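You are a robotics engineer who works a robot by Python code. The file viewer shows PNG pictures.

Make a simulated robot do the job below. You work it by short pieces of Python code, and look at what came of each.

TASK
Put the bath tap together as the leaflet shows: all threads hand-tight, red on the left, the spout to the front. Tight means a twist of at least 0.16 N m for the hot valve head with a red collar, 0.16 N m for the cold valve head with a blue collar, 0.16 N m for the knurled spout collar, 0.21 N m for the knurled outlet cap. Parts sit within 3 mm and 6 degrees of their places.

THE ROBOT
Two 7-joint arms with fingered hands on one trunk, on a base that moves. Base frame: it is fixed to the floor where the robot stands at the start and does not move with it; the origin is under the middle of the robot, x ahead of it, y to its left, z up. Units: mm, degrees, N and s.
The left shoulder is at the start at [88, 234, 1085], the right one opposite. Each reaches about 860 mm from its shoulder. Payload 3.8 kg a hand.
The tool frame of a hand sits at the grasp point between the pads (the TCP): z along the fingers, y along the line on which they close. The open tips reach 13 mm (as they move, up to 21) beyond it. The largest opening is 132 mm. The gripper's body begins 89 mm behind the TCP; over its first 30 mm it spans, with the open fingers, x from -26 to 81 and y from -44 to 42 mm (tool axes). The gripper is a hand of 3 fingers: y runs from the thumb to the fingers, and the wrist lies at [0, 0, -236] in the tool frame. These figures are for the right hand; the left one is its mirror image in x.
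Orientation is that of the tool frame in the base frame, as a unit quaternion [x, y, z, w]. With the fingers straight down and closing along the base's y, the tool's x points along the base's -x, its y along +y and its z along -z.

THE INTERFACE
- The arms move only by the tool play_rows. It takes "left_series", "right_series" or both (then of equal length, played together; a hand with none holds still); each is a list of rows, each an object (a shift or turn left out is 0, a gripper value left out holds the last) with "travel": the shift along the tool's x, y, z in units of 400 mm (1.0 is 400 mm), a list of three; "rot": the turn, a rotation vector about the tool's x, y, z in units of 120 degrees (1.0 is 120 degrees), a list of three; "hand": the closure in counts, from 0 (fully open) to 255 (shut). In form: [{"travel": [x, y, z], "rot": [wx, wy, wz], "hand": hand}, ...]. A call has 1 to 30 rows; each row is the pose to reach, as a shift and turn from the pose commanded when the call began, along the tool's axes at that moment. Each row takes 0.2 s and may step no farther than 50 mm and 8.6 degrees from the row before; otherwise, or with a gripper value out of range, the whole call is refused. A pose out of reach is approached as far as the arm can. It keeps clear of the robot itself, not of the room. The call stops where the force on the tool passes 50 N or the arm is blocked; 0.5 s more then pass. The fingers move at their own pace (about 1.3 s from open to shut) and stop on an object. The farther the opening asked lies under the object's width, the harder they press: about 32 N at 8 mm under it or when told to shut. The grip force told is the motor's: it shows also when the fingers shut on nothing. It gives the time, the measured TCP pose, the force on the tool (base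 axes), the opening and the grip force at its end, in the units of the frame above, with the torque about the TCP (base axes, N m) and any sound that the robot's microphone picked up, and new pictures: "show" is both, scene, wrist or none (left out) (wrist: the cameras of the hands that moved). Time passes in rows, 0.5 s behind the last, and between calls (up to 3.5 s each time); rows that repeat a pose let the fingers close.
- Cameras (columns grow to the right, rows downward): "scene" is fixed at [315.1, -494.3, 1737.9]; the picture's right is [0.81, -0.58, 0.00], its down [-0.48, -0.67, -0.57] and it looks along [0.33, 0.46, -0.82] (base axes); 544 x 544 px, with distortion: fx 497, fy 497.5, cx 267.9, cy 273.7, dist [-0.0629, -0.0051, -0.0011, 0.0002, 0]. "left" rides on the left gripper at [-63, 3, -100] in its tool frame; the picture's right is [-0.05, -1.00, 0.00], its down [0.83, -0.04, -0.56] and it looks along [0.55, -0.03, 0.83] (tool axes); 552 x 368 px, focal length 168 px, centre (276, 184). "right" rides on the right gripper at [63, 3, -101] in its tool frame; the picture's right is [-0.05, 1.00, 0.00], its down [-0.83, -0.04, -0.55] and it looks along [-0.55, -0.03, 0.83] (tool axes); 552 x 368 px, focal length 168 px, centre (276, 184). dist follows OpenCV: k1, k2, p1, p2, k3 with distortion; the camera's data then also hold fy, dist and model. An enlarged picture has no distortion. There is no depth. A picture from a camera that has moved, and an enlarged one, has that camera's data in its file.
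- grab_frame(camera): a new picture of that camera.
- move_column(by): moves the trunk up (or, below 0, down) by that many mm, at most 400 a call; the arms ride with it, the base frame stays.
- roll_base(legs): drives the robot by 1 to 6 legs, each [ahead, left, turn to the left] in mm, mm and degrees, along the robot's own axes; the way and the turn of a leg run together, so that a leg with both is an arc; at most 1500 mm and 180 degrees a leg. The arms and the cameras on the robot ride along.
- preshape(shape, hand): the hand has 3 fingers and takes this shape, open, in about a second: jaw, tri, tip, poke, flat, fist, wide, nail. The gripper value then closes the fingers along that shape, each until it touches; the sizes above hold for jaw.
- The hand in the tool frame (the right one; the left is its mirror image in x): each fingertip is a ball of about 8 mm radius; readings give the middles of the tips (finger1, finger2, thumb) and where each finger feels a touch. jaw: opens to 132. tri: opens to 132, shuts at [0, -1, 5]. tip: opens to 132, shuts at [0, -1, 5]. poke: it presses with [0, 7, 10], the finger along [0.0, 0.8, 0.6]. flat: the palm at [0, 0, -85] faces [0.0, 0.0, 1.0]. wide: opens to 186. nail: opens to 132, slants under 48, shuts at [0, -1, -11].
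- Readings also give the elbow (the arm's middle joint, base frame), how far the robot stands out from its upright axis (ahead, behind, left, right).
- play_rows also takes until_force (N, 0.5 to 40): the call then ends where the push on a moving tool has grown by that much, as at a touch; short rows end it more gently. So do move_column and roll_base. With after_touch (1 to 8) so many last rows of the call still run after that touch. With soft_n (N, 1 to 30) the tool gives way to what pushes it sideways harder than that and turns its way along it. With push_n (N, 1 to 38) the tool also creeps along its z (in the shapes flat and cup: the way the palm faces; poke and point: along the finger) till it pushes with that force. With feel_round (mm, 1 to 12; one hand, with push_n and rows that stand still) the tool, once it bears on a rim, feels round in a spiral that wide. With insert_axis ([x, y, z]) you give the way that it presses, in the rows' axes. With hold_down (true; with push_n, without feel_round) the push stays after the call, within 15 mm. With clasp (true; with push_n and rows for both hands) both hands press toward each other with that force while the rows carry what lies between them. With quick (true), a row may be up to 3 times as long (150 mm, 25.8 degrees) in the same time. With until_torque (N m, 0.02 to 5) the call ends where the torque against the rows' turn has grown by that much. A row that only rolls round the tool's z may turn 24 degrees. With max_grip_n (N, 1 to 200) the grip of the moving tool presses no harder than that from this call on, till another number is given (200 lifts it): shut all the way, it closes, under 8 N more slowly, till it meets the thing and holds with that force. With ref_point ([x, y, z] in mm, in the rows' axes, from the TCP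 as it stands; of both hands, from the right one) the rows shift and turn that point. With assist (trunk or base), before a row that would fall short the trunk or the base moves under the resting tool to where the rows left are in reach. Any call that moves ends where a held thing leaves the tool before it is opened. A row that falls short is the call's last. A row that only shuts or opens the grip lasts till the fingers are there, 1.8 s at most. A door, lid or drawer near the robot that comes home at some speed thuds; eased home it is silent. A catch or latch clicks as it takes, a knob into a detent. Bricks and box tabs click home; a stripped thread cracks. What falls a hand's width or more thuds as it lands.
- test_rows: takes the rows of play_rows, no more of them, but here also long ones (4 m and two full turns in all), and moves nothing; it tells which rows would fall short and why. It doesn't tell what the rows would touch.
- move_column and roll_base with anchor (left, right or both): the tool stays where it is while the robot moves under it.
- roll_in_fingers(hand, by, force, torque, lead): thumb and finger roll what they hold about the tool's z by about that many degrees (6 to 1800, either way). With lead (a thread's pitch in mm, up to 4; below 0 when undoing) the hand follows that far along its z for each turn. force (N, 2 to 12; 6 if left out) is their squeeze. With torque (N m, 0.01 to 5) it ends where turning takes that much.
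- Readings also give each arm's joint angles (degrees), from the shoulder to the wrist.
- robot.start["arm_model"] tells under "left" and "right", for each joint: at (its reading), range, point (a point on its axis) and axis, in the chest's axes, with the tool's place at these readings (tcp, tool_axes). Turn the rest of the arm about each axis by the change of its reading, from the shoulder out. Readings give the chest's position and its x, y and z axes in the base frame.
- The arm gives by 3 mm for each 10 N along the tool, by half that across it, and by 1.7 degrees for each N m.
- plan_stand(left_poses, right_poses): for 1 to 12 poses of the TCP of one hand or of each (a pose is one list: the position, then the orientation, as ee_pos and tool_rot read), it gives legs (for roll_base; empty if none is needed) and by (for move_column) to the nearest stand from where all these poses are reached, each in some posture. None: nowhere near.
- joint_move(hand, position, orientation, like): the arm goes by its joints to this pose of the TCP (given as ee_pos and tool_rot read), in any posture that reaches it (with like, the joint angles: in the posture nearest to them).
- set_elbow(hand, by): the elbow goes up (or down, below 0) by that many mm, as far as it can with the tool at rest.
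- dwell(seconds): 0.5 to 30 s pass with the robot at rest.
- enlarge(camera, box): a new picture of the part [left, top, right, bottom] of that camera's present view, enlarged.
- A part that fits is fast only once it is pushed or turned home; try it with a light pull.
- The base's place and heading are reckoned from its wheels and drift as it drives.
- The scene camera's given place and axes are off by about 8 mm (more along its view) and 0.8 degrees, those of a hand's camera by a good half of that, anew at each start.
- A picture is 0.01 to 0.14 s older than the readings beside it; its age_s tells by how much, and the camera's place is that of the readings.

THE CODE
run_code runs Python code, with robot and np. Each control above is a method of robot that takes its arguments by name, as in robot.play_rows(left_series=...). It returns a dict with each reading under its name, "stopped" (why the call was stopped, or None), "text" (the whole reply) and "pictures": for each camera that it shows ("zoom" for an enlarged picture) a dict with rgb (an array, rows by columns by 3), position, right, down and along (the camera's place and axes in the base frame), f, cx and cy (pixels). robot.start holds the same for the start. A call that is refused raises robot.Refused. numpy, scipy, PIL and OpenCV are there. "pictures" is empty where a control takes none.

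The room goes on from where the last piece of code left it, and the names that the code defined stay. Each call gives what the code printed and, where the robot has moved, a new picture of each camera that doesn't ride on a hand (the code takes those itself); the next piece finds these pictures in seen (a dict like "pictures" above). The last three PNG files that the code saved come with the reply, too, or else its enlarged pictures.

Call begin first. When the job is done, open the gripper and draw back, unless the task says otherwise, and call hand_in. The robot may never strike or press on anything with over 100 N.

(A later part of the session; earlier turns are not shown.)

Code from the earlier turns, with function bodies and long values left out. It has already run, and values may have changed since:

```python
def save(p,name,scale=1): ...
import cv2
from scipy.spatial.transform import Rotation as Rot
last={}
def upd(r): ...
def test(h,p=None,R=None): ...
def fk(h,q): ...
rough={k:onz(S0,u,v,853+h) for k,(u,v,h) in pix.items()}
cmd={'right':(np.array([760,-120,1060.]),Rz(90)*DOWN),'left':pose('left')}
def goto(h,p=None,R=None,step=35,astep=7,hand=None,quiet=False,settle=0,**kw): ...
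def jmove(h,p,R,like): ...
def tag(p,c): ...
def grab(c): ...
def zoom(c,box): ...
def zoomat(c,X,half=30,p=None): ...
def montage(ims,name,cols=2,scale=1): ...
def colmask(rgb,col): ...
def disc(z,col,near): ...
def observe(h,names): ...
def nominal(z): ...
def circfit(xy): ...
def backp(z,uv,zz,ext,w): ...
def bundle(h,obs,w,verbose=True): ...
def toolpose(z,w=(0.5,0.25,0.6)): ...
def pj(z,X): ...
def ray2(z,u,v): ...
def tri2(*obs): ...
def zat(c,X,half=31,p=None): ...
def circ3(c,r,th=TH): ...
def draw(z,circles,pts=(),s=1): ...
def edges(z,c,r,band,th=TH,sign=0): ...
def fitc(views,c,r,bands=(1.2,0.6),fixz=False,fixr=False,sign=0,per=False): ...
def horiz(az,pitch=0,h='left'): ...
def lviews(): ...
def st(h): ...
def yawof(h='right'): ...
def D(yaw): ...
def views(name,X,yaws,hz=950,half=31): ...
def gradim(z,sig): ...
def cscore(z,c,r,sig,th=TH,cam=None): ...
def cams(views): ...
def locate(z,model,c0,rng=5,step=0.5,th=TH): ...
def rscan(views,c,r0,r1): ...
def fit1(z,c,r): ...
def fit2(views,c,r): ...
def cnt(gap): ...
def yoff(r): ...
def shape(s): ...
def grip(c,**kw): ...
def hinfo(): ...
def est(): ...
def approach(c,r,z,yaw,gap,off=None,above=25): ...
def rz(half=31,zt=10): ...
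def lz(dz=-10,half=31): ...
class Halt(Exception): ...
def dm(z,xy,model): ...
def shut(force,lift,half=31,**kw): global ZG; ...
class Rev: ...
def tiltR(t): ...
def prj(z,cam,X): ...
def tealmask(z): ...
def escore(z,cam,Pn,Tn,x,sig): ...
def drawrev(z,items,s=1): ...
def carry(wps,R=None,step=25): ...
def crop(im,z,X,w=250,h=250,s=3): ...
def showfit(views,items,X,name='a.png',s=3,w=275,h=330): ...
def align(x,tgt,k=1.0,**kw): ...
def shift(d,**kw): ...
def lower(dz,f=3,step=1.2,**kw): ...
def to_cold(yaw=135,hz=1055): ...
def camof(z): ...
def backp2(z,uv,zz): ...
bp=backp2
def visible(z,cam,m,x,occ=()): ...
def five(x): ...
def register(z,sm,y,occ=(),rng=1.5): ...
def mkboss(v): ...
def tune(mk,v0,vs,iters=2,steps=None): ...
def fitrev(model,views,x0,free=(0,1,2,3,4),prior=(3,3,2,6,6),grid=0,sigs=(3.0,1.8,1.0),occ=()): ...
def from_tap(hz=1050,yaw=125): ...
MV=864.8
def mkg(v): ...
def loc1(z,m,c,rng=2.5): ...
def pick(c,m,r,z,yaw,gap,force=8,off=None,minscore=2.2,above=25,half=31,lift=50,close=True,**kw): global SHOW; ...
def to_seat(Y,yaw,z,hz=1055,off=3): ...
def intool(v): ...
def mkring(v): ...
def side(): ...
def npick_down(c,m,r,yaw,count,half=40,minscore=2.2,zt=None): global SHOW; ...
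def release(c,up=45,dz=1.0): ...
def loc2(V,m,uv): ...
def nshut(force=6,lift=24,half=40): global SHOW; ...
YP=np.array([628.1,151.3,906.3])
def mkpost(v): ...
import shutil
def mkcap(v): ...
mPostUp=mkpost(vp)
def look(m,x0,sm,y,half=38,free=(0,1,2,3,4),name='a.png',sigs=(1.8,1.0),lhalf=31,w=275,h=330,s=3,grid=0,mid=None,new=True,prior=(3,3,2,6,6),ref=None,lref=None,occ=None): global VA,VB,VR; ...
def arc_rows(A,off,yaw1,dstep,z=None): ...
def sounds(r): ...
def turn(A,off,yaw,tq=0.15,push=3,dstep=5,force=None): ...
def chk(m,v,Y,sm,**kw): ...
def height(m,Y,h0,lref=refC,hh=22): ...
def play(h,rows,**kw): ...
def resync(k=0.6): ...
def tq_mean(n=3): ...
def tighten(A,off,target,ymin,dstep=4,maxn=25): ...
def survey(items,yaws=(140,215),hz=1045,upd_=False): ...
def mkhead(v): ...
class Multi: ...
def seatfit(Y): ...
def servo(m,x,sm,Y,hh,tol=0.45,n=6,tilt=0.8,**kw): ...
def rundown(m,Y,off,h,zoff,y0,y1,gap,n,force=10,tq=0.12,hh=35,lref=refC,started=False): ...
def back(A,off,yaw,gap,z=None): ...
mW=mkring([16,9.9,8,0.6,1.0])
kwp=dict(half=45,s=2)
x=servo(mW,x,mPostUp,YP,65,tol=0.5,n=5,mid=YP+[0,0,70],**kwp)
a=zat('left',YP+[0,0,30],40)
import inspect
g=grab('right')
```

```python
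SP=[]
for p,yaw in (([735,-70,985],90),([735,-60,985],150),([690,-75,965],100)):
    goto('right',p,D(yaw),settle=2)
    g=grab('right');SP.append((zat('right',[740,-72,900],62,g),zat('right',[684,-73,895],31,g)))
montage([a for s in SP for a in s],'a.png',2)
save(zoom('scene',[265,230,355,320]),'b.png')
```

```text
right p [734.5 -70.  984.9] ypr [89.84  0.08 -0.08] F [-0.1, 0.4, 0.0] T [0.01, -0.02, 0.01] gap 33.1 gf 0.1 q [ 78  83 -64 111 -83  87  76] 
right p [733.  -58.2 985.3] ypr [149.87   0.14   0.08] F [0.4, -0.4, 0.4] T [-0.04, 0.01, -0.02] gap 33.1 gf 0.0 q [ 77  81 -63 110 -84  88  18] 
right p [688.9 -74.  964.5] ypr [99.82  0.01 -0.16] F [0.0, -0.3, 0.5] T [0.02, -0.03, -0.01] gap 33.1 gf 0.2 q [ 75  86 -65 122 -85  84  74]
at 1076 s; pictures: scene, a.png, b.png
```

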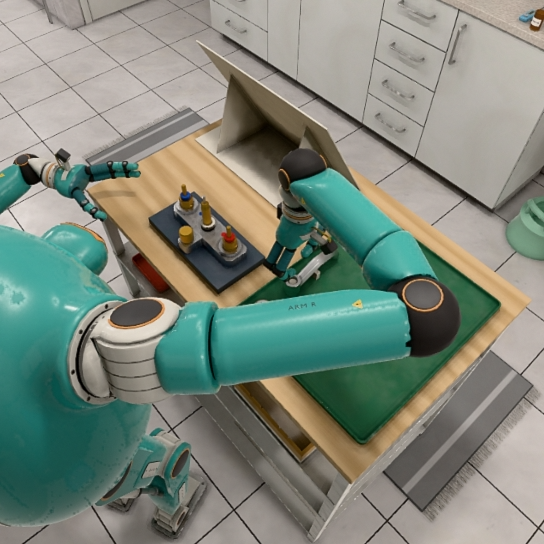

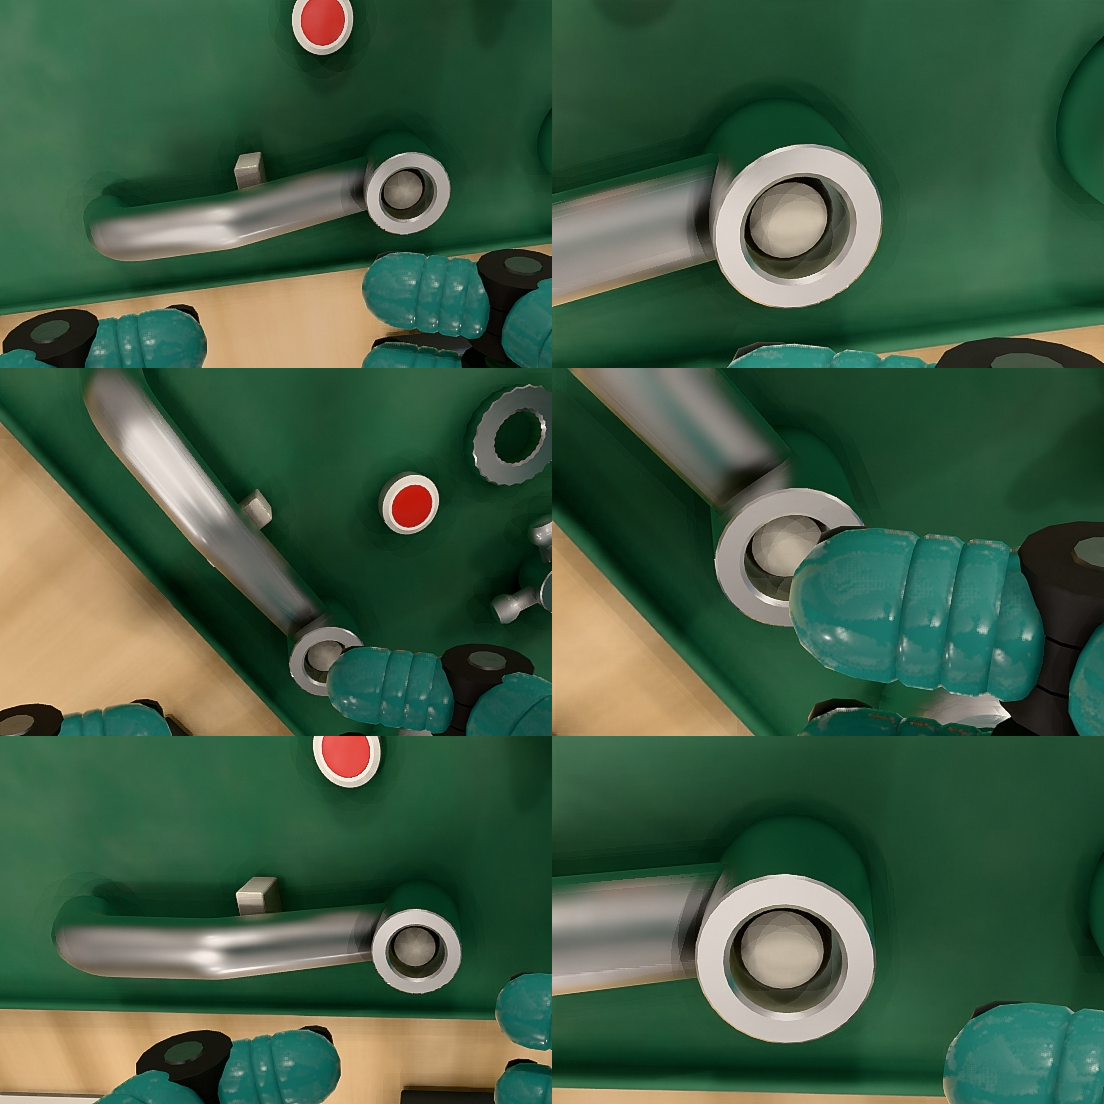

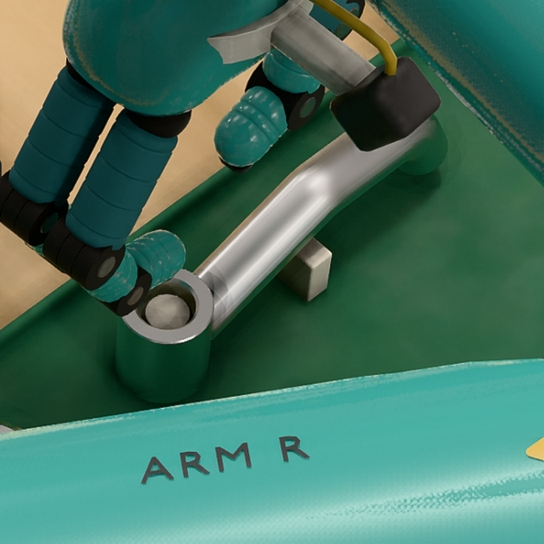

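```python
c,e=tri2((SP[0][1],246,226),(SP[2][1],233,222),(SP[1][1],240,190));print(c,e)
c,e=tri2((SP[0][1],246,226),(SP[2][1],233,222));print(c,e)
zs=[SP[0][1],SP[2][1]]
for z,pts in ((SP[0][1],[(162,232),(329,220),(246,145),(246,307),(194,226),(297,226)]),(SP[2][1],[(144,222),(322,222),(233,139),(233,306),(172,222),(295,222)])):
    print(np.linalg.norm(bp(z,pts,c[2])[:,:2]-c[:2],axis=1))
# arm features
print('bend',tri2((SP[0][0],232,225),(SP[2][0],212,958-736),(SP[1][0],178,497-368)))
print('tip',tri2((SP[0][0],110,235),(SP[2][0],80,945-736),(SP[1][0],110,405-368)))
print('block',tri2((SP[0][0],247,167),(SP[2][0],255,893-736),(SP[1][0],252,507-368)))
```

```text
[691.09 -66.73 900.09] [0.56, 0.59, 0.48]
[691.65 -68.88 904.86] [0.19, 0.19]
[15.47 15.34 14.61 16.44  9.56  9.56]
[15.3  15.24 14.73 16.05 10.5  10.61]
bend (array([769.02, -47.7 , 879.1 ]), [6.72, 3.48, 4.58])
tip (array([808.05, -54.22, 899.57]), [1.23, 0.63, 1.68])
block (array([754.22, -71.12, 872.87]), [0.94, 0.73, 0.95])
at 1076 s; pictures: none, as the robot has not moved
```

```python
grip(120)
X=np.array([691,-68,902.])
for p,yaw in (([690,-72,962],25),([690,-72,962],185)):
    goto('right',p,D(yaw),settle=2)
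    g=grab('right');SP.append((zat('right',[745,-64,900],75,g),zat('right',X,31,g)))
montage([a for s in SP[3:] for a in s],'a.png',2)
```

```text
right p [689.8 -70.7 962.7] ypr [24.82  0.05 -0.22] F [0.3, 0.5, 0.1] T [0.01, 0.01, -0.01] gap 70.1 gf 0.0 q [ 76  85 -66 122 -85  83 149] 
right p [690.2 -71.2 962.2] ypr [-174.96   -0.01    0.23] F [0.1, 0.4, -0.1] T [0.01, -0.04, 0.02] gap 70.1 gf 0.0 q [ 73  84 -63 121 -86  85 -11]
at 1085 s; pictures: scene, a.png
```

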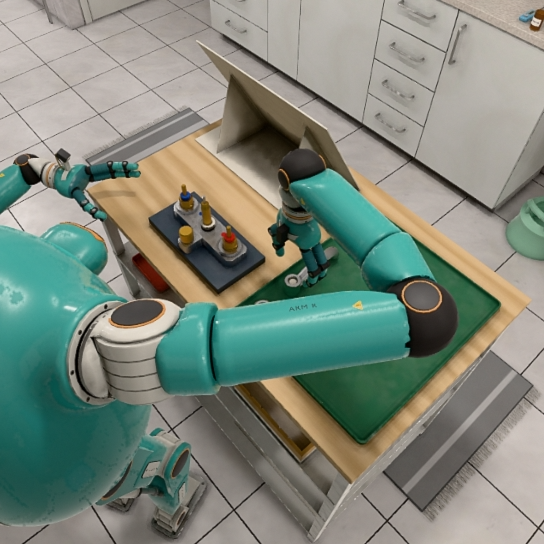

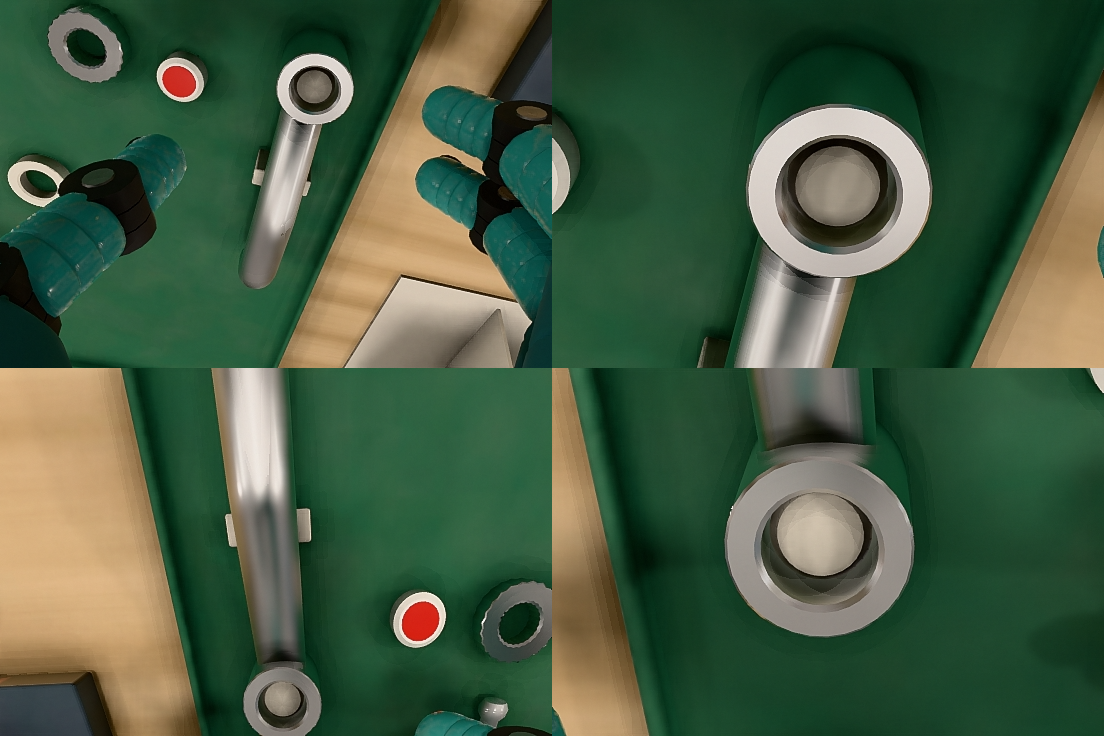

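```python
c,e=tri2((SP[3][1],287,190),(SP[4][1],267,545-368),(SP[2][1],233,222),(SP[0][1],246,226));print(c,e)
V=[SP[3][1],SP[4][1],SP[2][1]]
print(fit2(V[:2],c,15.8));c2=fit2(V,c,15.8);print(c2)
for z in V: print(rscan([z],np.r_[fit1(z,c2[0],15.8)[0][:2],c2[0][2]],6,19))
# arm: edges in the view from behind (SP3) and from the front (SP4)
for zz in (895,905,915):
    a=bp(SP[3][0],[(300,126),(277,205),(255,285)],zz);b=bp(SP[4][0],[(281,660-368),(263,500-368),(250,372-368)],zz)
    print(zz,a[:,:2].round(1).tolist(),b[:,:2].round(1).tolist())
print('block corners',tri2((SP[3][0],252,183),(SP[4][0],311,509-368)),tri2((SP[3][0],309,196),(SP[4][0],226,514-368)))
```

```text
[691.31 -66.15 899.04] [0.62, 0.45, 0.47, 1.04]
(array([691.76, -65.84, 901.96]), 15.7, [0.11, 0.11], [6.0, 5.1])
(array([691.69, -66.05, 901.26]), 15.81, [0.51, 0.21, 0.59], [6.0, 5.1, 5.9])
[(6.2, 2.09), (7.0, 1.81), (7.2, 1.77), (7.5, 1.81), (8.9, 2.76), (9.6, 2.65), (10.2, 2.78), (11.0, 5.79), (15.6, 5.96)]
[(6.2, 1.81), (7.6, 1.52), (8.9, 2.02), (10.0, 4.17), (11.0, 1.76), (16.0, 5.01)]
[(7.5, 1.84), (9.9, 5.17), (10.9, 3.53), (15.9, 5.87)]
895 [[712.8, -64.2], [760.0, -58.7], [822.7, -50.6]] [[708.1, -65.2], [759.8, -59.1], [789.6, -55.9]]
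905 [[707.8, -65.9], [752.2, -60.7], [811.2, -53.1]] [[710.9, -65.6], [759.5, -59.8], [787.5, -56.8]]
915 [[702.9, -67.6], [744.5, -62.7], [799.6, -55.6]] [[713.7, -66.0], [759.2, -60.6], [785.5, -57.8]]
block corners (array([758.02, -74.52, 886.12]), [0.61, 0.61]) (array([755.29, -44.03, 885.43]), [1.22, 1.22])
at 1085 s; pictures: none, as the robot has not moved
```

```python
SPC=np.array([691.7,-66.0,MV])
mSl=Rev([(0,15.9),(36,15.9)],[(0,11),(1,9.9),(35,9.9),(36,11)],circles=[(0,15.9),(36,15.9),(36,11),(35,9.9)])
for z in V: print(loc1(z,mSl,SPC))
goto('right',[691,-66,975],D(171),settle=1)
shape('jaw');grip(cnt(32));hinfo()
a=lz(25,31);b=zoom('scene',[255,205,345,295]);g=grab('right')
grip(cnt(46));hinfo()
montage([a,b,g,lz(25,31)],'a.png',2)
print([j['range'] for j in robot.start['arm_model']['right']['joints']] if 'joints' in robot.start['arm_model']['right'] else robot.start['arm_model']['right'].keys())
```

```text
(array([691.97, -65.47, 864.8 ,   0.  ,   0.  ]), 3.7)
(array([691.26, -65.92, 864.8 ,   0.  ,   0.  ]), 3.3)
(array([691.46, -66.35, 864.8 ,   0.  ,   0.  ]), 3.8)
right p [692.  -66.1 974.3] ypr [171.05   0.01   0.11] F [0.1, -0.1, -0.7] T [-0.01, 0.0, 0.02] gap 70.1 gf 0.0 q [ 76  84 -64 120 -84  86   3] 
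  tips [[12.3, 23.9, 6.2], [-12.2, 25.6, 5.2], [-0.2, -26.0, 4.7]] touch [] gap 32.6 gf 0.0
  tips [[12.5, 32.1, 5.0], [-11.4, 32.1, 4.5], [-0.3, -32.9, 4.4]] touch [] gap 47.6 gf 0.1
dict_keys(['at', 'range', 'point', 'axis', 'slides', 'tcp', 'tool_axes'])
at 1090 s; pictures: scene, a.png
```

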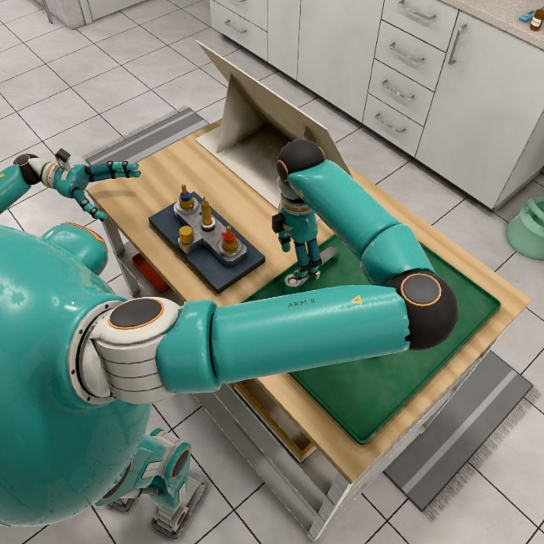

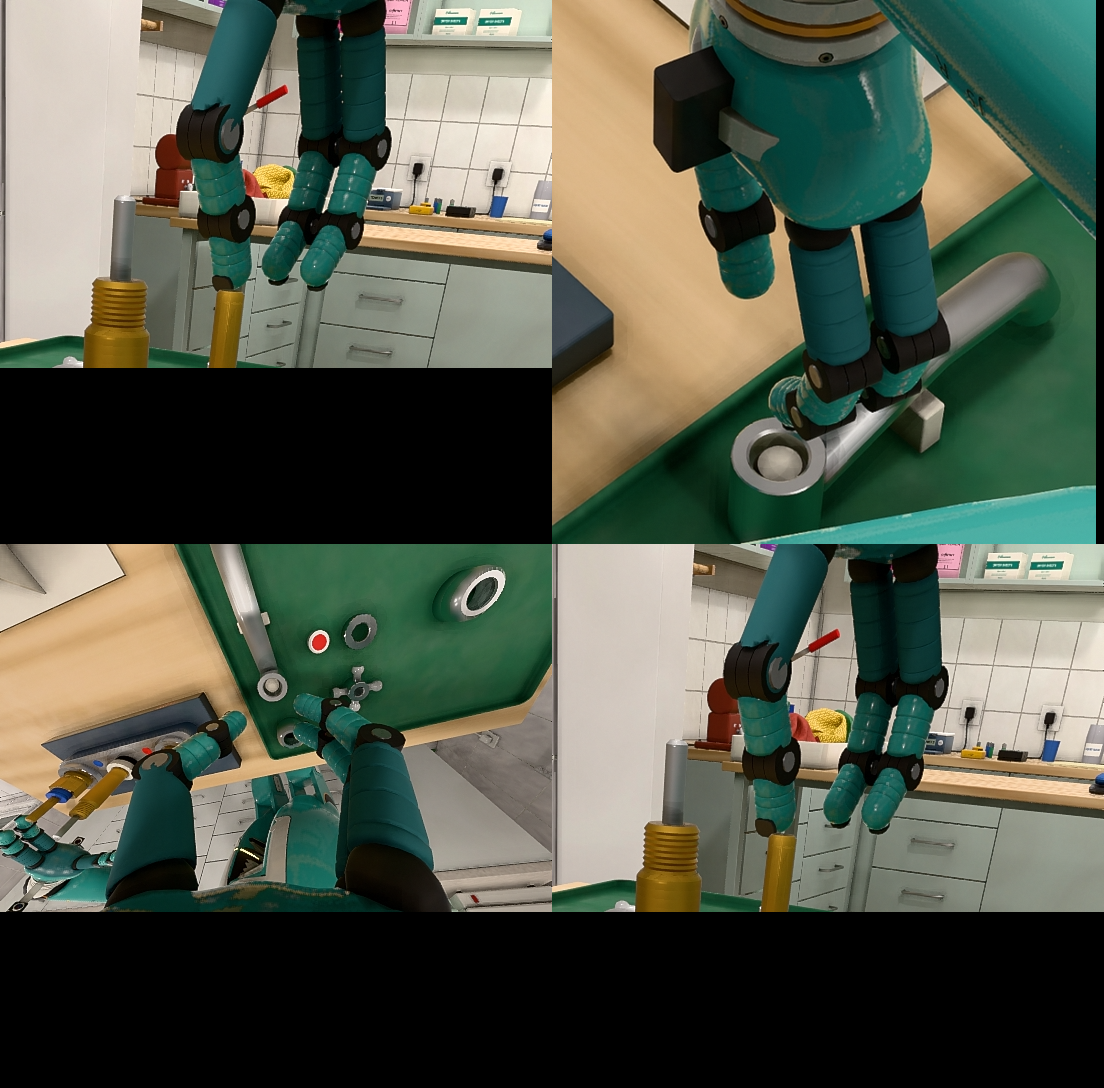

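```python
print(robot.start['arm_model']['right']['range'])
SPC=np.array([691.6,-65.9,MV])
pick(SPC,mSl,16,895,171,42,close=False,above=25,half=31)
r=upd(robot.dwell(seconds=1));F0=np.array(r['right_force']);T0=np.array(r['right_wrist_torque']);print(F0,T0)
z0=grab('right');ZS0=zat('right',[745,-60,900],90,z0)
```

```text
[[-66.0, 170.0], [-23.0, 147.0], [-147.0, 147.0], [2.0, 144.0], [-164.0, 164.0], [-115.0, 115.0], [-172.0, 172.0]]
 hover [-0.55 -0.11] 3.1
 down [0.09 0.32] 2.9 in tool [ 0.83  0.67 29.43]
[ 0.9  0.3 -0.2] [-0.01  0.   -0.01]
at 1094 s; pictures: scene, a.png
```

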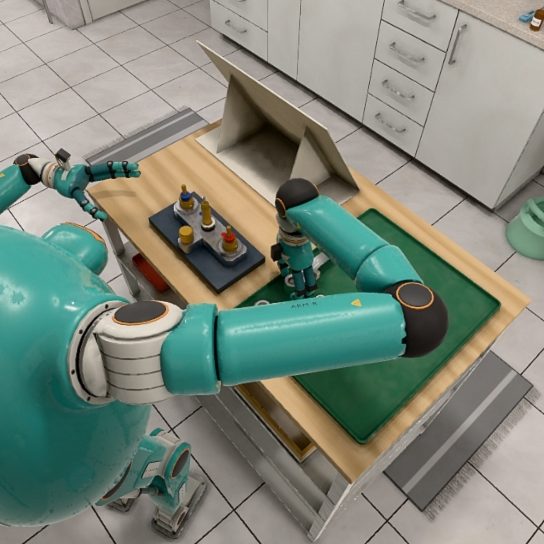

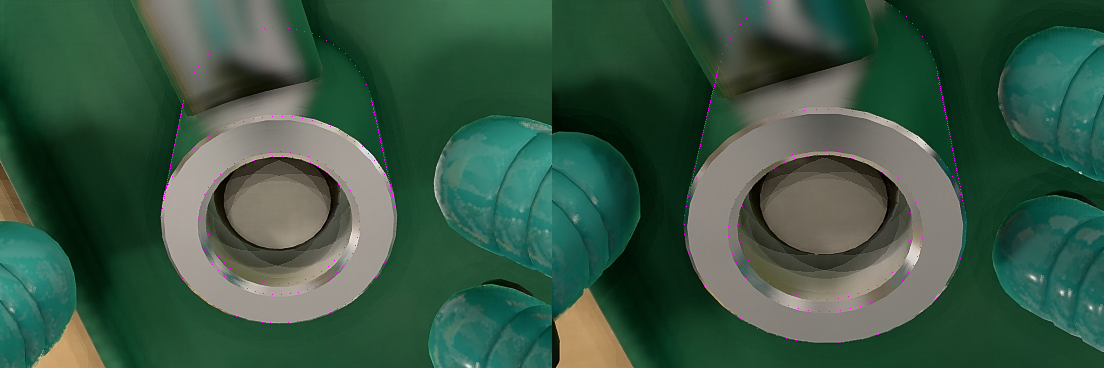

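```python
shift(cmd['right'][1].apply([0.5,-0.7,0]))
grip(255,max_grip_n=10);st('right');hinfo()
grip(255,max_grip_n=26);st('right');hinfo()
g=grab('right');ZS1=zat('right',[745,-60,900],90,g)
shift([0,0,6],step=3);st('right');hinfo()
r=upd(robot.dwell(seconds=1));print(np.array(r['right_force'])-F0,np.array(r['right_wrist_torque'])-T0)
g=grab('right');ZS2=zoom('right',[276-135,0,276+135,180])
montage([ZS0,ZS1,ZS2,rz(31,5)],'a.png',2)
```

```text
right p [691.6 -64.8 895.1] ypr [171.05   0.01   0.11] F [-0.1, -0.1, 1.1] T [-0.01, 0.02, 0.02] gap 24.5 gf 10.0 q [ 68  80 -68 119 -94  78   4] 
  tips [[11.9, 21.3, 4.7], [-12.2, 19.9, 5.2], [-0.1, -19.5, 4.2]] touch ['right_touch: [[8.3, 16.6, 4.7], [-7.9, 15.9, 4.9], [-0.6, -13.5, 3.7]]'] gap 24.5 gf 10.0
right p [691.8 -64.6 894.9] ypr [171.05   0.01   0.11] F [0.6, 0.5, 1.0] T [-0.01, 0.02, -0.02] gap 23.8 gf 25.7 q [ 68  80 -68 119 -94  78   4] 
  tips [[12.2, 19.9, 4.8], [-11.4, 20.6, 4.0], [-0.6, -17.4, 1.9]] touch ['right_touch: [[9.3, 16.2, 4.6], [-7.9, 15.6, 4.2], [0.3, -11.6, 3.2]]'] gap 23.8 gf 25.7
right p [692.1 -65.  901.2] ypr [171.17  -0.11   0.12] F [1.4, 0.3, -2.8] T [0.05, 0.07, -0.02] gap 23.9 gf 25.9 q [ 68  80 -68 119 -93  79   4] 
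  tips [[12.2, 19.9, 4.8], [-12.4, 19.0, 4.2], [-0.6, -17.4, 1.9]] touch ['right_touch: [[9.1, 16.3, 5.2], [-8.0, 14.0, 3.5], [0.7, -12.2, 2.8]]'] gap 23.9 gf 25.9
[ 0.5  0.5 -3.1] [-0.01  0.05  0.05]
at 1099 s; pictures: scene, a.png
```

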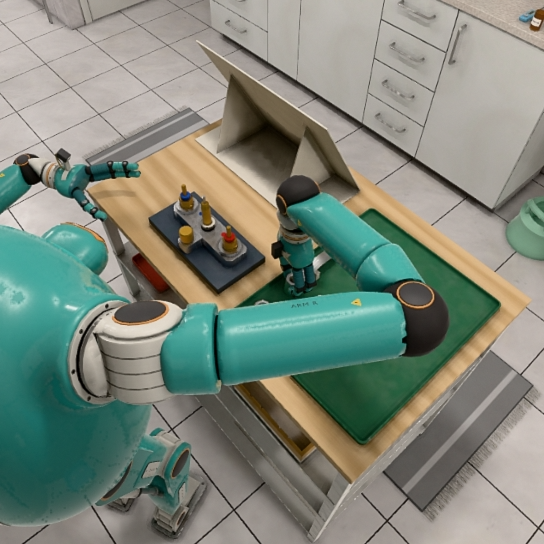

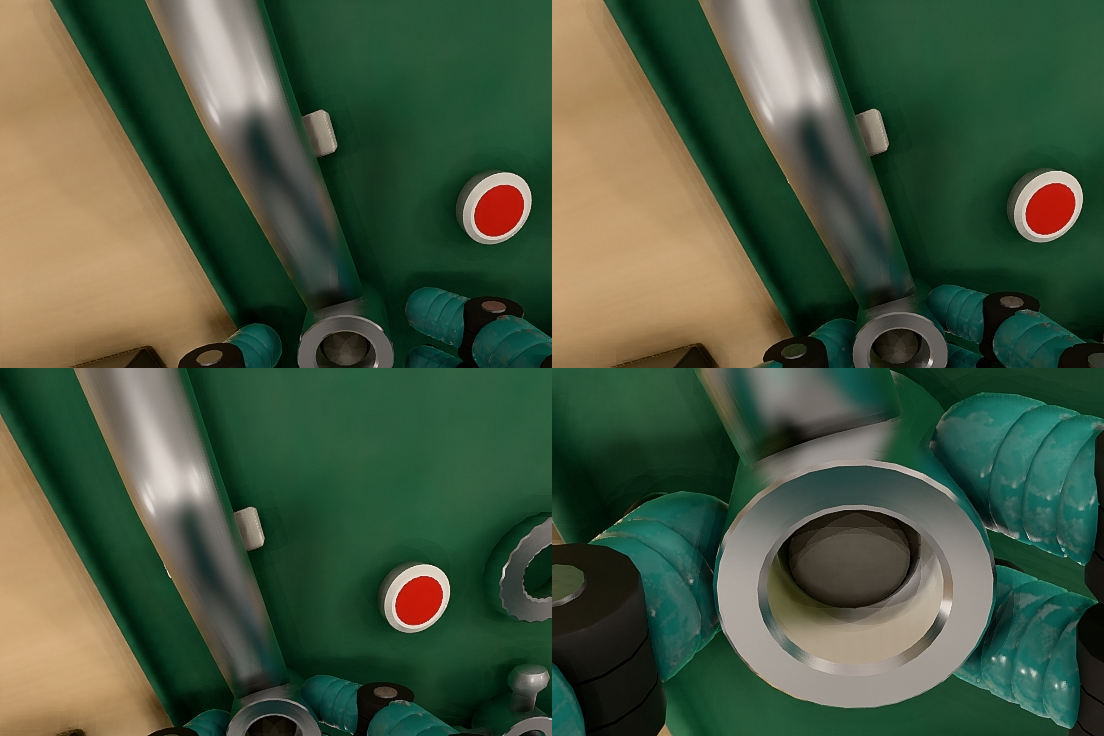

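```python
def warp_to(z,ref):
    s=ref['f']/z['f'];M=np.array([[s,0,ref['cx']-s*z['cx']],[0,s,ref['cy']-s*z['cy']]])
    return cv2.warpAffine(z['rgb'],M,(552,368))
ZS3=zoom('right',[140,0,380,160])
A0=warp_to(ZS0,ZS3);A1=warp_to(ZS1,ZS3);A2=ZS3['rgb']
gr=lambda a:cv2.cvtColor(a,cv2.COLOR_RGB2GRAY)
save({'rgb':np.dstack([gr(A1),gr(A2),gr(A2)])},'a.png',2)
r=upd(robot.dwell(seconds=2));print(r['right_force'],r['right_wrist_torque'])
```

```text
[2.0, 1.0, -2.1] [0.03, 0.06, 0.03]
at 1101 s; pictures: scene, a.png
```

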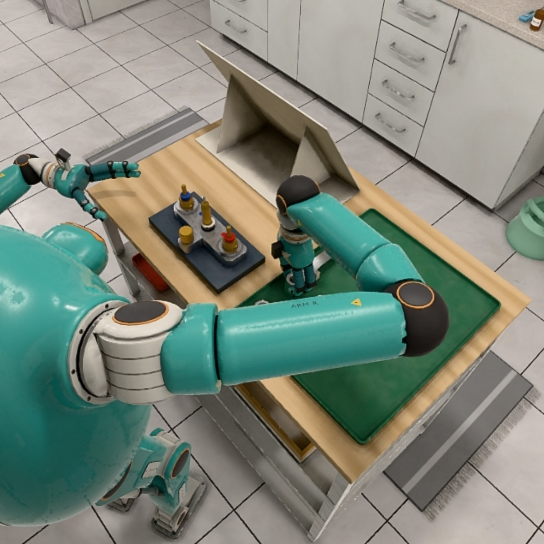

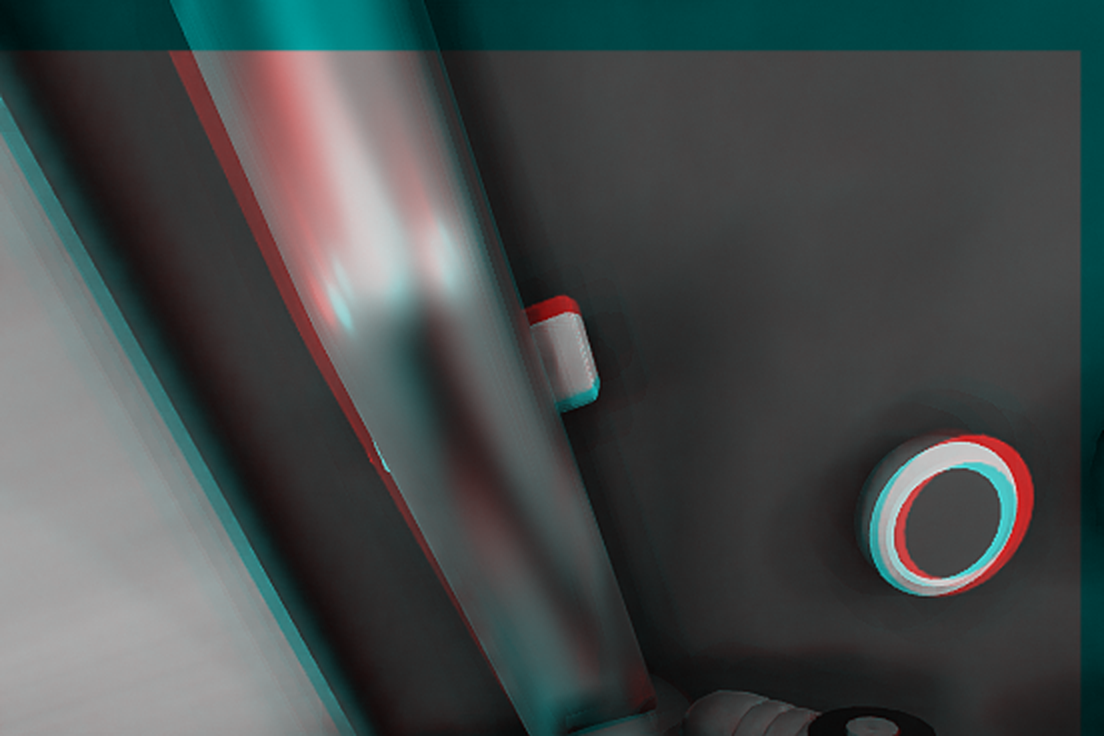

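```python
r=shift([0,0,-6],step=1.5,until_force=6);st('right')
grip(cnt(42));play('right',[{'hand':cnt(42)}]);hinfo();st('right')
shift([0,0,60],until_force=5)
AR=[]
u=np.array([np.cos(np.radians(5.6)),np.sin(np.radians(5.6)),0]);w=np.array([-u[1],u[0],0])
grip(cnt(70))
for p,yaw in ((SPC+u*45+w*-45+[0,0,85],95.6),(SPC+u*45+[0,0,85],185.6)):
    goto('right',p,D(yaw),settle=2)
    g=grab('right');AR.append((zat('right',SPC+u*55+[0,0,30],70,g),zat('right',SPC+[0,0,36],31,g)))
    print(loc1(AR[-1][1],mSl,SPC))
montage([a for s in AR for a in s],'a.png',2)
```

```text
right p [691.2 -64.8 895.3] ypr [171.17   0.02   0.23] F [-0.4, 0.1, -0.2] T [-0.02, -0.01, 0.0] gap 23.8 gf 26.2 q [ 68  80 -68 119 -94  79   4] 
  tips [[12.9, 30.7, 5.0], [-11.8, 30.6, 4.9], [0.3, -30.9, 3.9]] touch [] gap 45.6 gf 0.1
right p [691.5 -64.7 895.4] ypr [171.05   0.01   0.11] F [-0.7, 0.2, -0.7] T [-0.01, 0.0, -0.03] gap 45.6 gf 0.1 q [ 68  80 -68 119 -94  79   4] 
right p [ 741.9 -106.1  949. ] ypr [95.35 -0.32 -0.02] F [0.3, -0.2, -0.3] T [-0.03, -0.01, -0.01] gap 72.7 gf 0.0 q [ 71  88 -65 112 -85  81  66] 
(array([691.17, -64.59, 864.8 ,   0.  ,   0.  ]), 2.0)
right p [737.2 -61.1 950.6] ypr [-174.38   -0.11   -0.12] F [0.1, -0.6, -0.3] T [0.01, 0.0, 0.03] gap 72.7 gf 0.0 q [ 75  80 -66 110 -87  84 -19] 
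(array([688.98, -67.43, 864.8 ,   0.  ,   0.  ]), 2.1)
at 1114 s; pictures: scene, a.png
```

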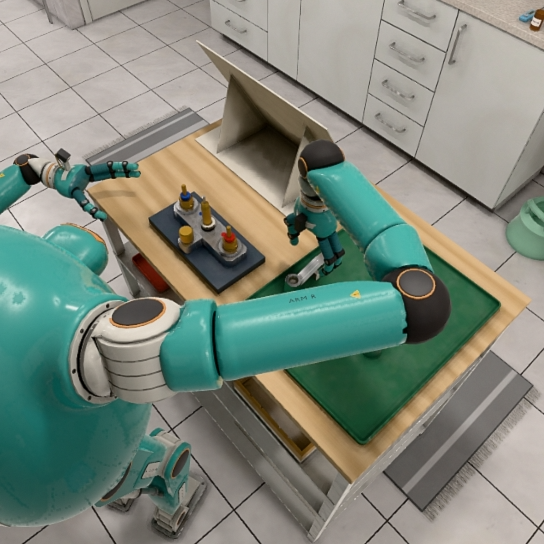

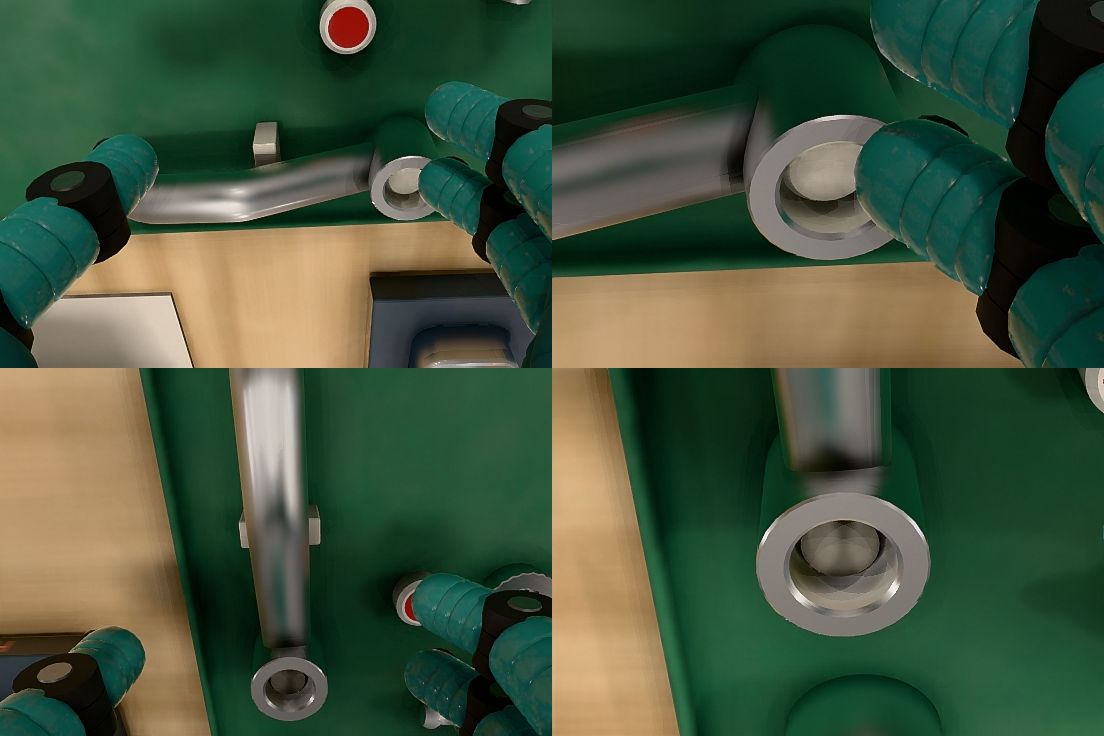

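```python
def onplane(z,uv,o,n):
    a,d=ray2(z,*uv);t=((o-a)@n)/(d@n);return a+t*d
for uv in [(370,166),(320,178),(265,192),(235,196),(200,197),(150,197)]:
    X=onplane(AR[0][0],uv,SPC,w);print(uv,round((X-SPC)@u,1),round(X[2],1))
zz=zat('right',SPC+u*45+[0,0,30],45)
def tube(z,segs,r,im=None,s=2):
    im=cv2.resize(z['rgb'],None,fx=s,fy=s,interpolation=cv2.INTER_CUBIC) if im is None else im
    o=camof(z)[0]
    for a,b in segs:
        for t in np.linspace(0,1,25):
            P=a+t*(b-a);ax=(b-a)/np.linalg.norm(b-a);v=o-P;v-=ax*(v@ax);dd=np.linalg.norm(v);v/=dd;n=np.cross(ax,v);c=r/dd
            for sg in (1,-1):
                q=(pj(z,P+r*(c*v+sg*np.sqrt(1-c*c)*n))[0]+.5)*s-.5;cv2.circle(im,(int(round(q[0])),int(round(q[1]))),1,(255,0,255),-1)
    return im
P=lambda s,z:SPC*[1,1,0]+u*s+[0,0,z]
segs=[(P(16,884),P(72,899)),(P(72,899),P(118,897))]
montage([tube(z,segs,10.5) for z in (AR[0][0],AR[1][0],SP[2][0],SP[3][0])],'a.png',2,scale=0.7)
```

```text
(370, 166) 13.5 883.3
(320, 178) 36.2 890.9
(265, 192) 59.7 899.4
(235, 196) 72.2 901.3
(200, 197) 87.0 900.9
(150, 197) 108.5 899.3
at 1114 s; pictures: a.png
```

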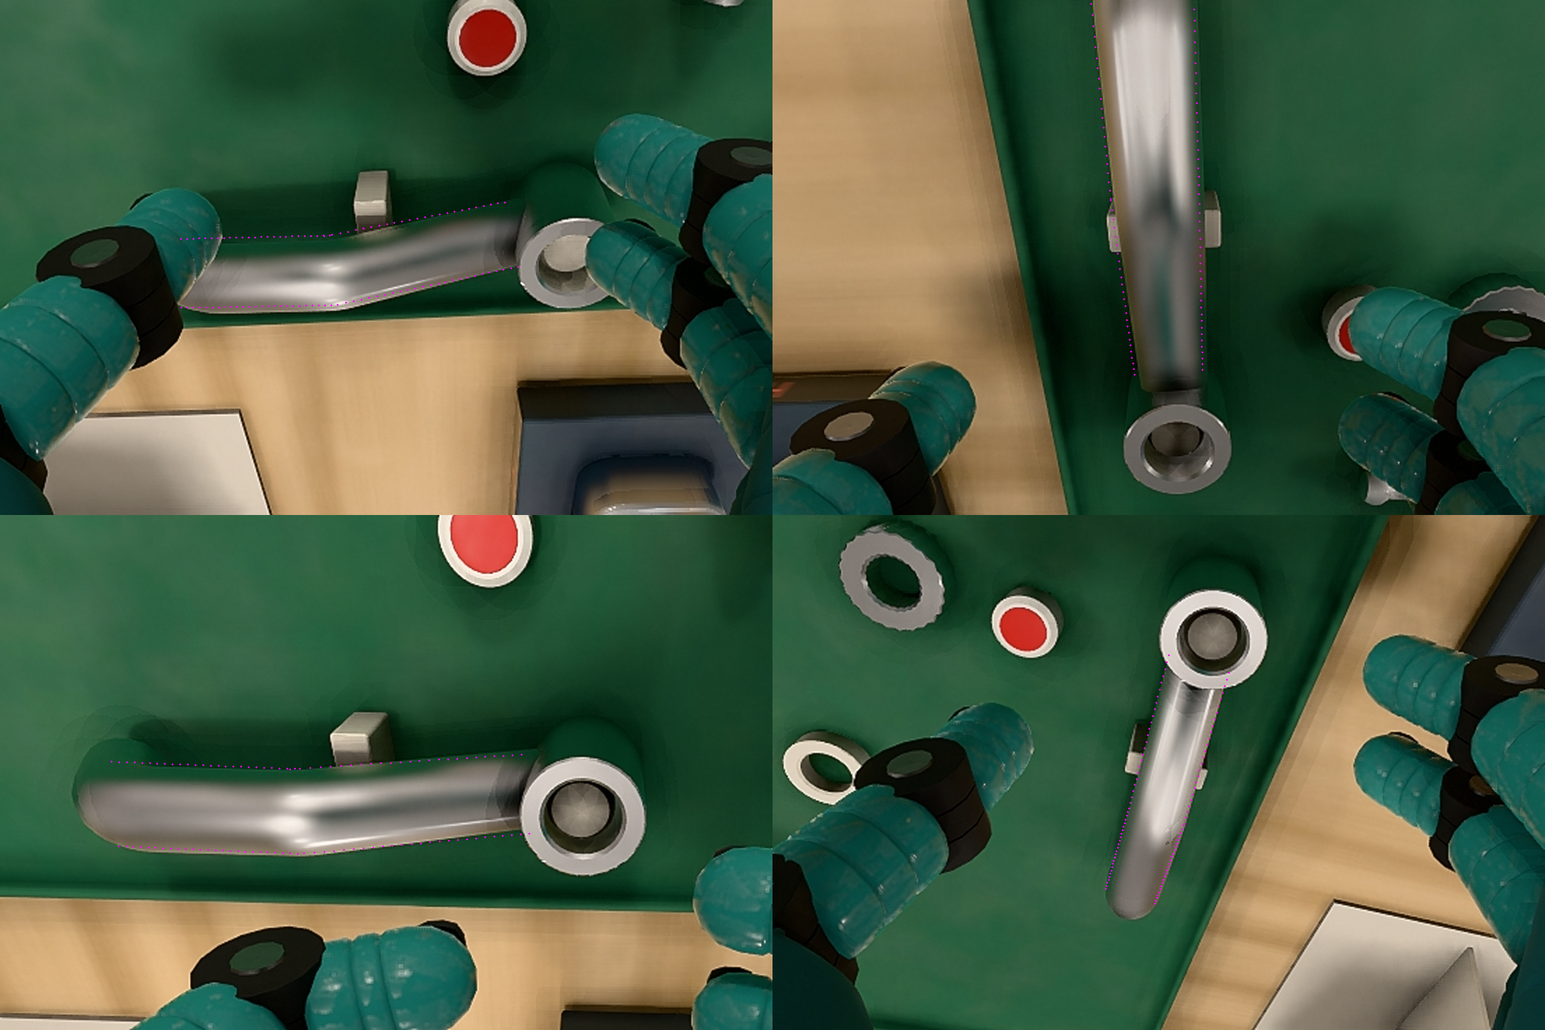

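```python
def mkSl(v):
    ro,ri,H,c1,c2=v
    return Rev([(0,ro-c1),(c1,ro),(H-c1,ro),(H,ro-c1)],[(0,ri+c2),(c2,ri),(H-c2,ri),(H,ri+c2)],circles=[(c1,ro),(H-c1,ro),(H,ro-c1),(H,ri+c2),(H-c2,ri)])
vS=tune(mkSl,[16,9.9,36,0.7,1.0],[(z,SPC) for z in V],iters=2);mSl=mkSl(vS)
for z in (AR[0][1],AR[1][1]): z['dcam']=np.zeros(3);print(loc1(z,mSl,SPC))
RS=Rot.from_rotvec(-np.radians(16)*w)*D(185.6)
G=P(50,894.2)-RS.apply([0,0,4.5]);print(G)
test('right',G,RS)
goto('right',G-RS.apply([0,0,35]),RS,settle=2,until_force=4);grip(cnt(36))
g=grab('right');z1=zat('right',SPC+u*35+[0,0,30],70,g);z2=zat('right',SPC+[0,0,30],31,g)
x,s=loc1(z2,mSl,SPC);print(x,s)
montage([tube(z1,segs,10.5,s=1),drawrev(z2,[(mSl,x)])],'a.png',2)
```

```text
[16.1 10.  36.1  0.5  1. ] 4.073833653575401
[16.1 10.  36.1  0.5  1. ] 4.102570142355774
(array([690.78, -64.29, 864.8 ,   0.  ,   0.  ]), 2.1)
(array([688.98, -67.62, 864.8 ,   0.  ,   0.  ]), 2.2)
[740.13 -61.14 898.53]
every row is in reach
right fingertips at the last pose, as now bent (base frame): [[757.0, -105.0, 897.0], [734.0, -108.0, 890.0], [737.0, -16.0, 895.0]]
right p [730.8 -62.5 933.2] ypr [-174.33   16.     -0.01] F [-0.2, -0.5, 0.9] T [-0.02, 0.01, -0.02] gap 72.7 gf 0.0 q [  71   84  -67  126 -107   78   -3] 
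[689.71 -67.07 864.8    0.     0.  ] 3.0
at 1117 s; pictures: scene, a.png
```

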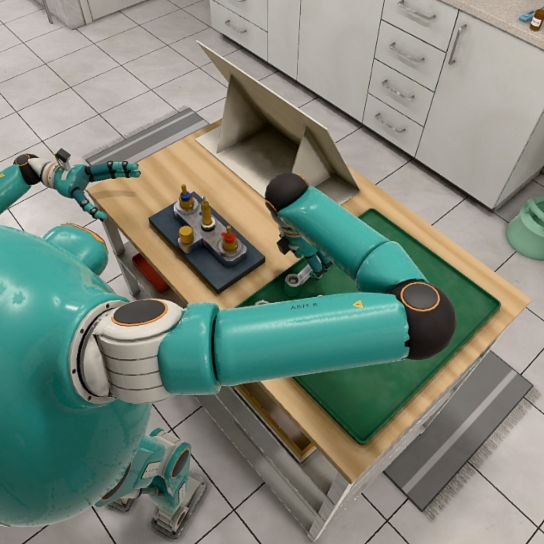

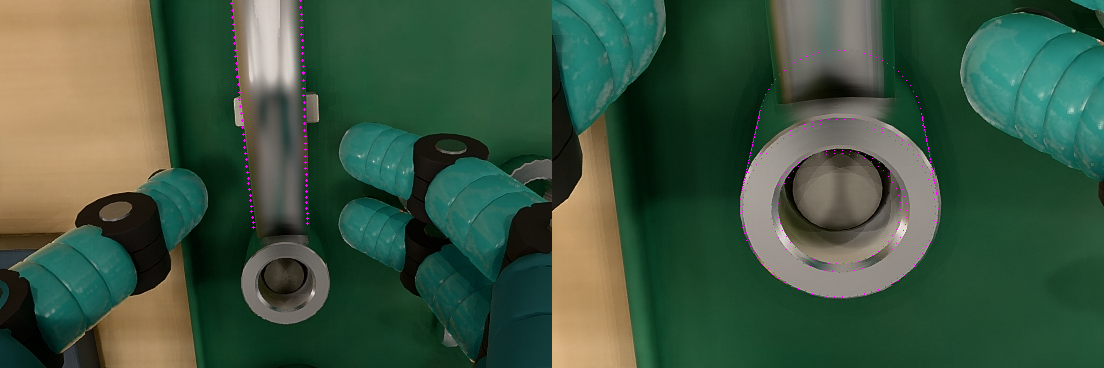

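```python
VV=[AR[0][1],AR[1][1],z2]
for z in VV: z['dcam']=np.zeros(3)
for fr in ((0,1,2),(0,1,2,3,4)):
    x,s=fitrev(mSl,VV,np.r_[SPC+[0,0,2],0,0],free=fr,grid=2,sigs=(1.8,1.0),prior=(3,3,4,6,6));print(x,s)
xs=x
montage([drawrev(z,[(mSl,x)]) for z in VV]+[zoom('scene',[270,245,330,305])['rgb'][88:456]],'a.png',2)
for z in V: z['dcam']=np.zeros(3)
print(fitrev(mSl,V,np.r_[SPC,0,0],free=(0,1,2,3,4),grid=2,sigs=(1.8,1.0),prior=(3,3,4,6,6)))
```

```text
[691.99 -67.32 868.52   0.     0.  ] [2.4, 2.0, 3.3]
[690.84 -67.12 868.51   0.39   1.93] [3.0, 2.2, 3.4]
(array([690.95, -66.  , 866.07,  -0.21,   1.04]), [4.1, 3.3, 2.7])
at 1117 s; pictures: a.png
```

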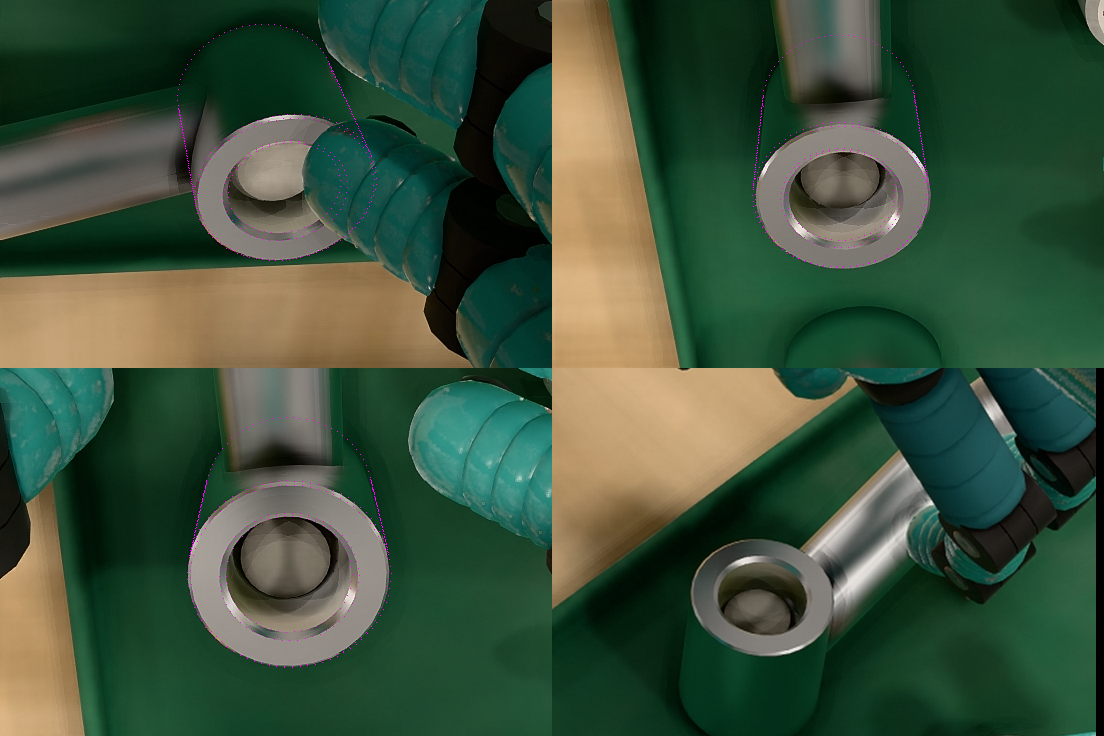

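```python
G=P(53,895.3)-0.7*w-RS.apply([0,0,4.5])
goto('right',G-RS.apply([0,0,12]),RS,step=8,settle=1,until_force=4)
r=goto('right',G,RS,step=3,settle=2,until_force=3);hinfo()
r=upd(robot.dwell(seconds=2));F0=np.array(r['right_force']);T0=np.array(r['right_wrist_torque']);print(F0,T0)
BOX=[156,40,396,200]
ZS0=zoom('right',BOX)
grip(255,max_grip_n=12);st('right');hinfo()
ZS1=zoom('right',BOX)
montage([ZS0,ZS1],'a.png',2)
```

```text
right p [739.7 -62.3 910.7] ypr [-174.21   16.      0.  ] F [-1.3, 0.8, 0.4] T [0.0, -0.01, -0.01] gap 37.7 gf 0.1 q [  69   82  -68  124 -110   76   -4] 
right p [744.6 -61.4 900.7] ypr [-174.33   16.     -0.01] F [0.4, 0.0, 0.6] T [-0.01, 0.02, -0.01] gap 37.7 gf 0.1 q [  68   81  -69  122 -111   76   -4] 
  tips [[11.9, 26.6, 5.3], [-12.0, 26.8, 4.8], [-0.7, -28.2, 4.4]] touch [] gap 37.7 gf 0.1
[-0.9  0.9 -0.1] [-0.02  0.02 -0.04]
right p [744.6 -61.4 900.6] ypr [-174.33   16.     -0.01] F [0.3, -0.9, -0.5] T [0.0, -0.02, 0.01] gap 17.7 gf 11.4 q [  68   81  -69  122 -111   76   -4] 
  tips [[12.5, 16.9, 5.0], [-11.9, 16.7, 4.7], [0.7, -16.5, 3.8]] touch ['right_touch: [[10.5, 11.1, 3.7], [-11.5, 10.6, 4.7], [-0.1, -10.6, 4.0]]'] gap 17.7 gf 11.4
at 1123 s; pictures: scene, a.png
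```

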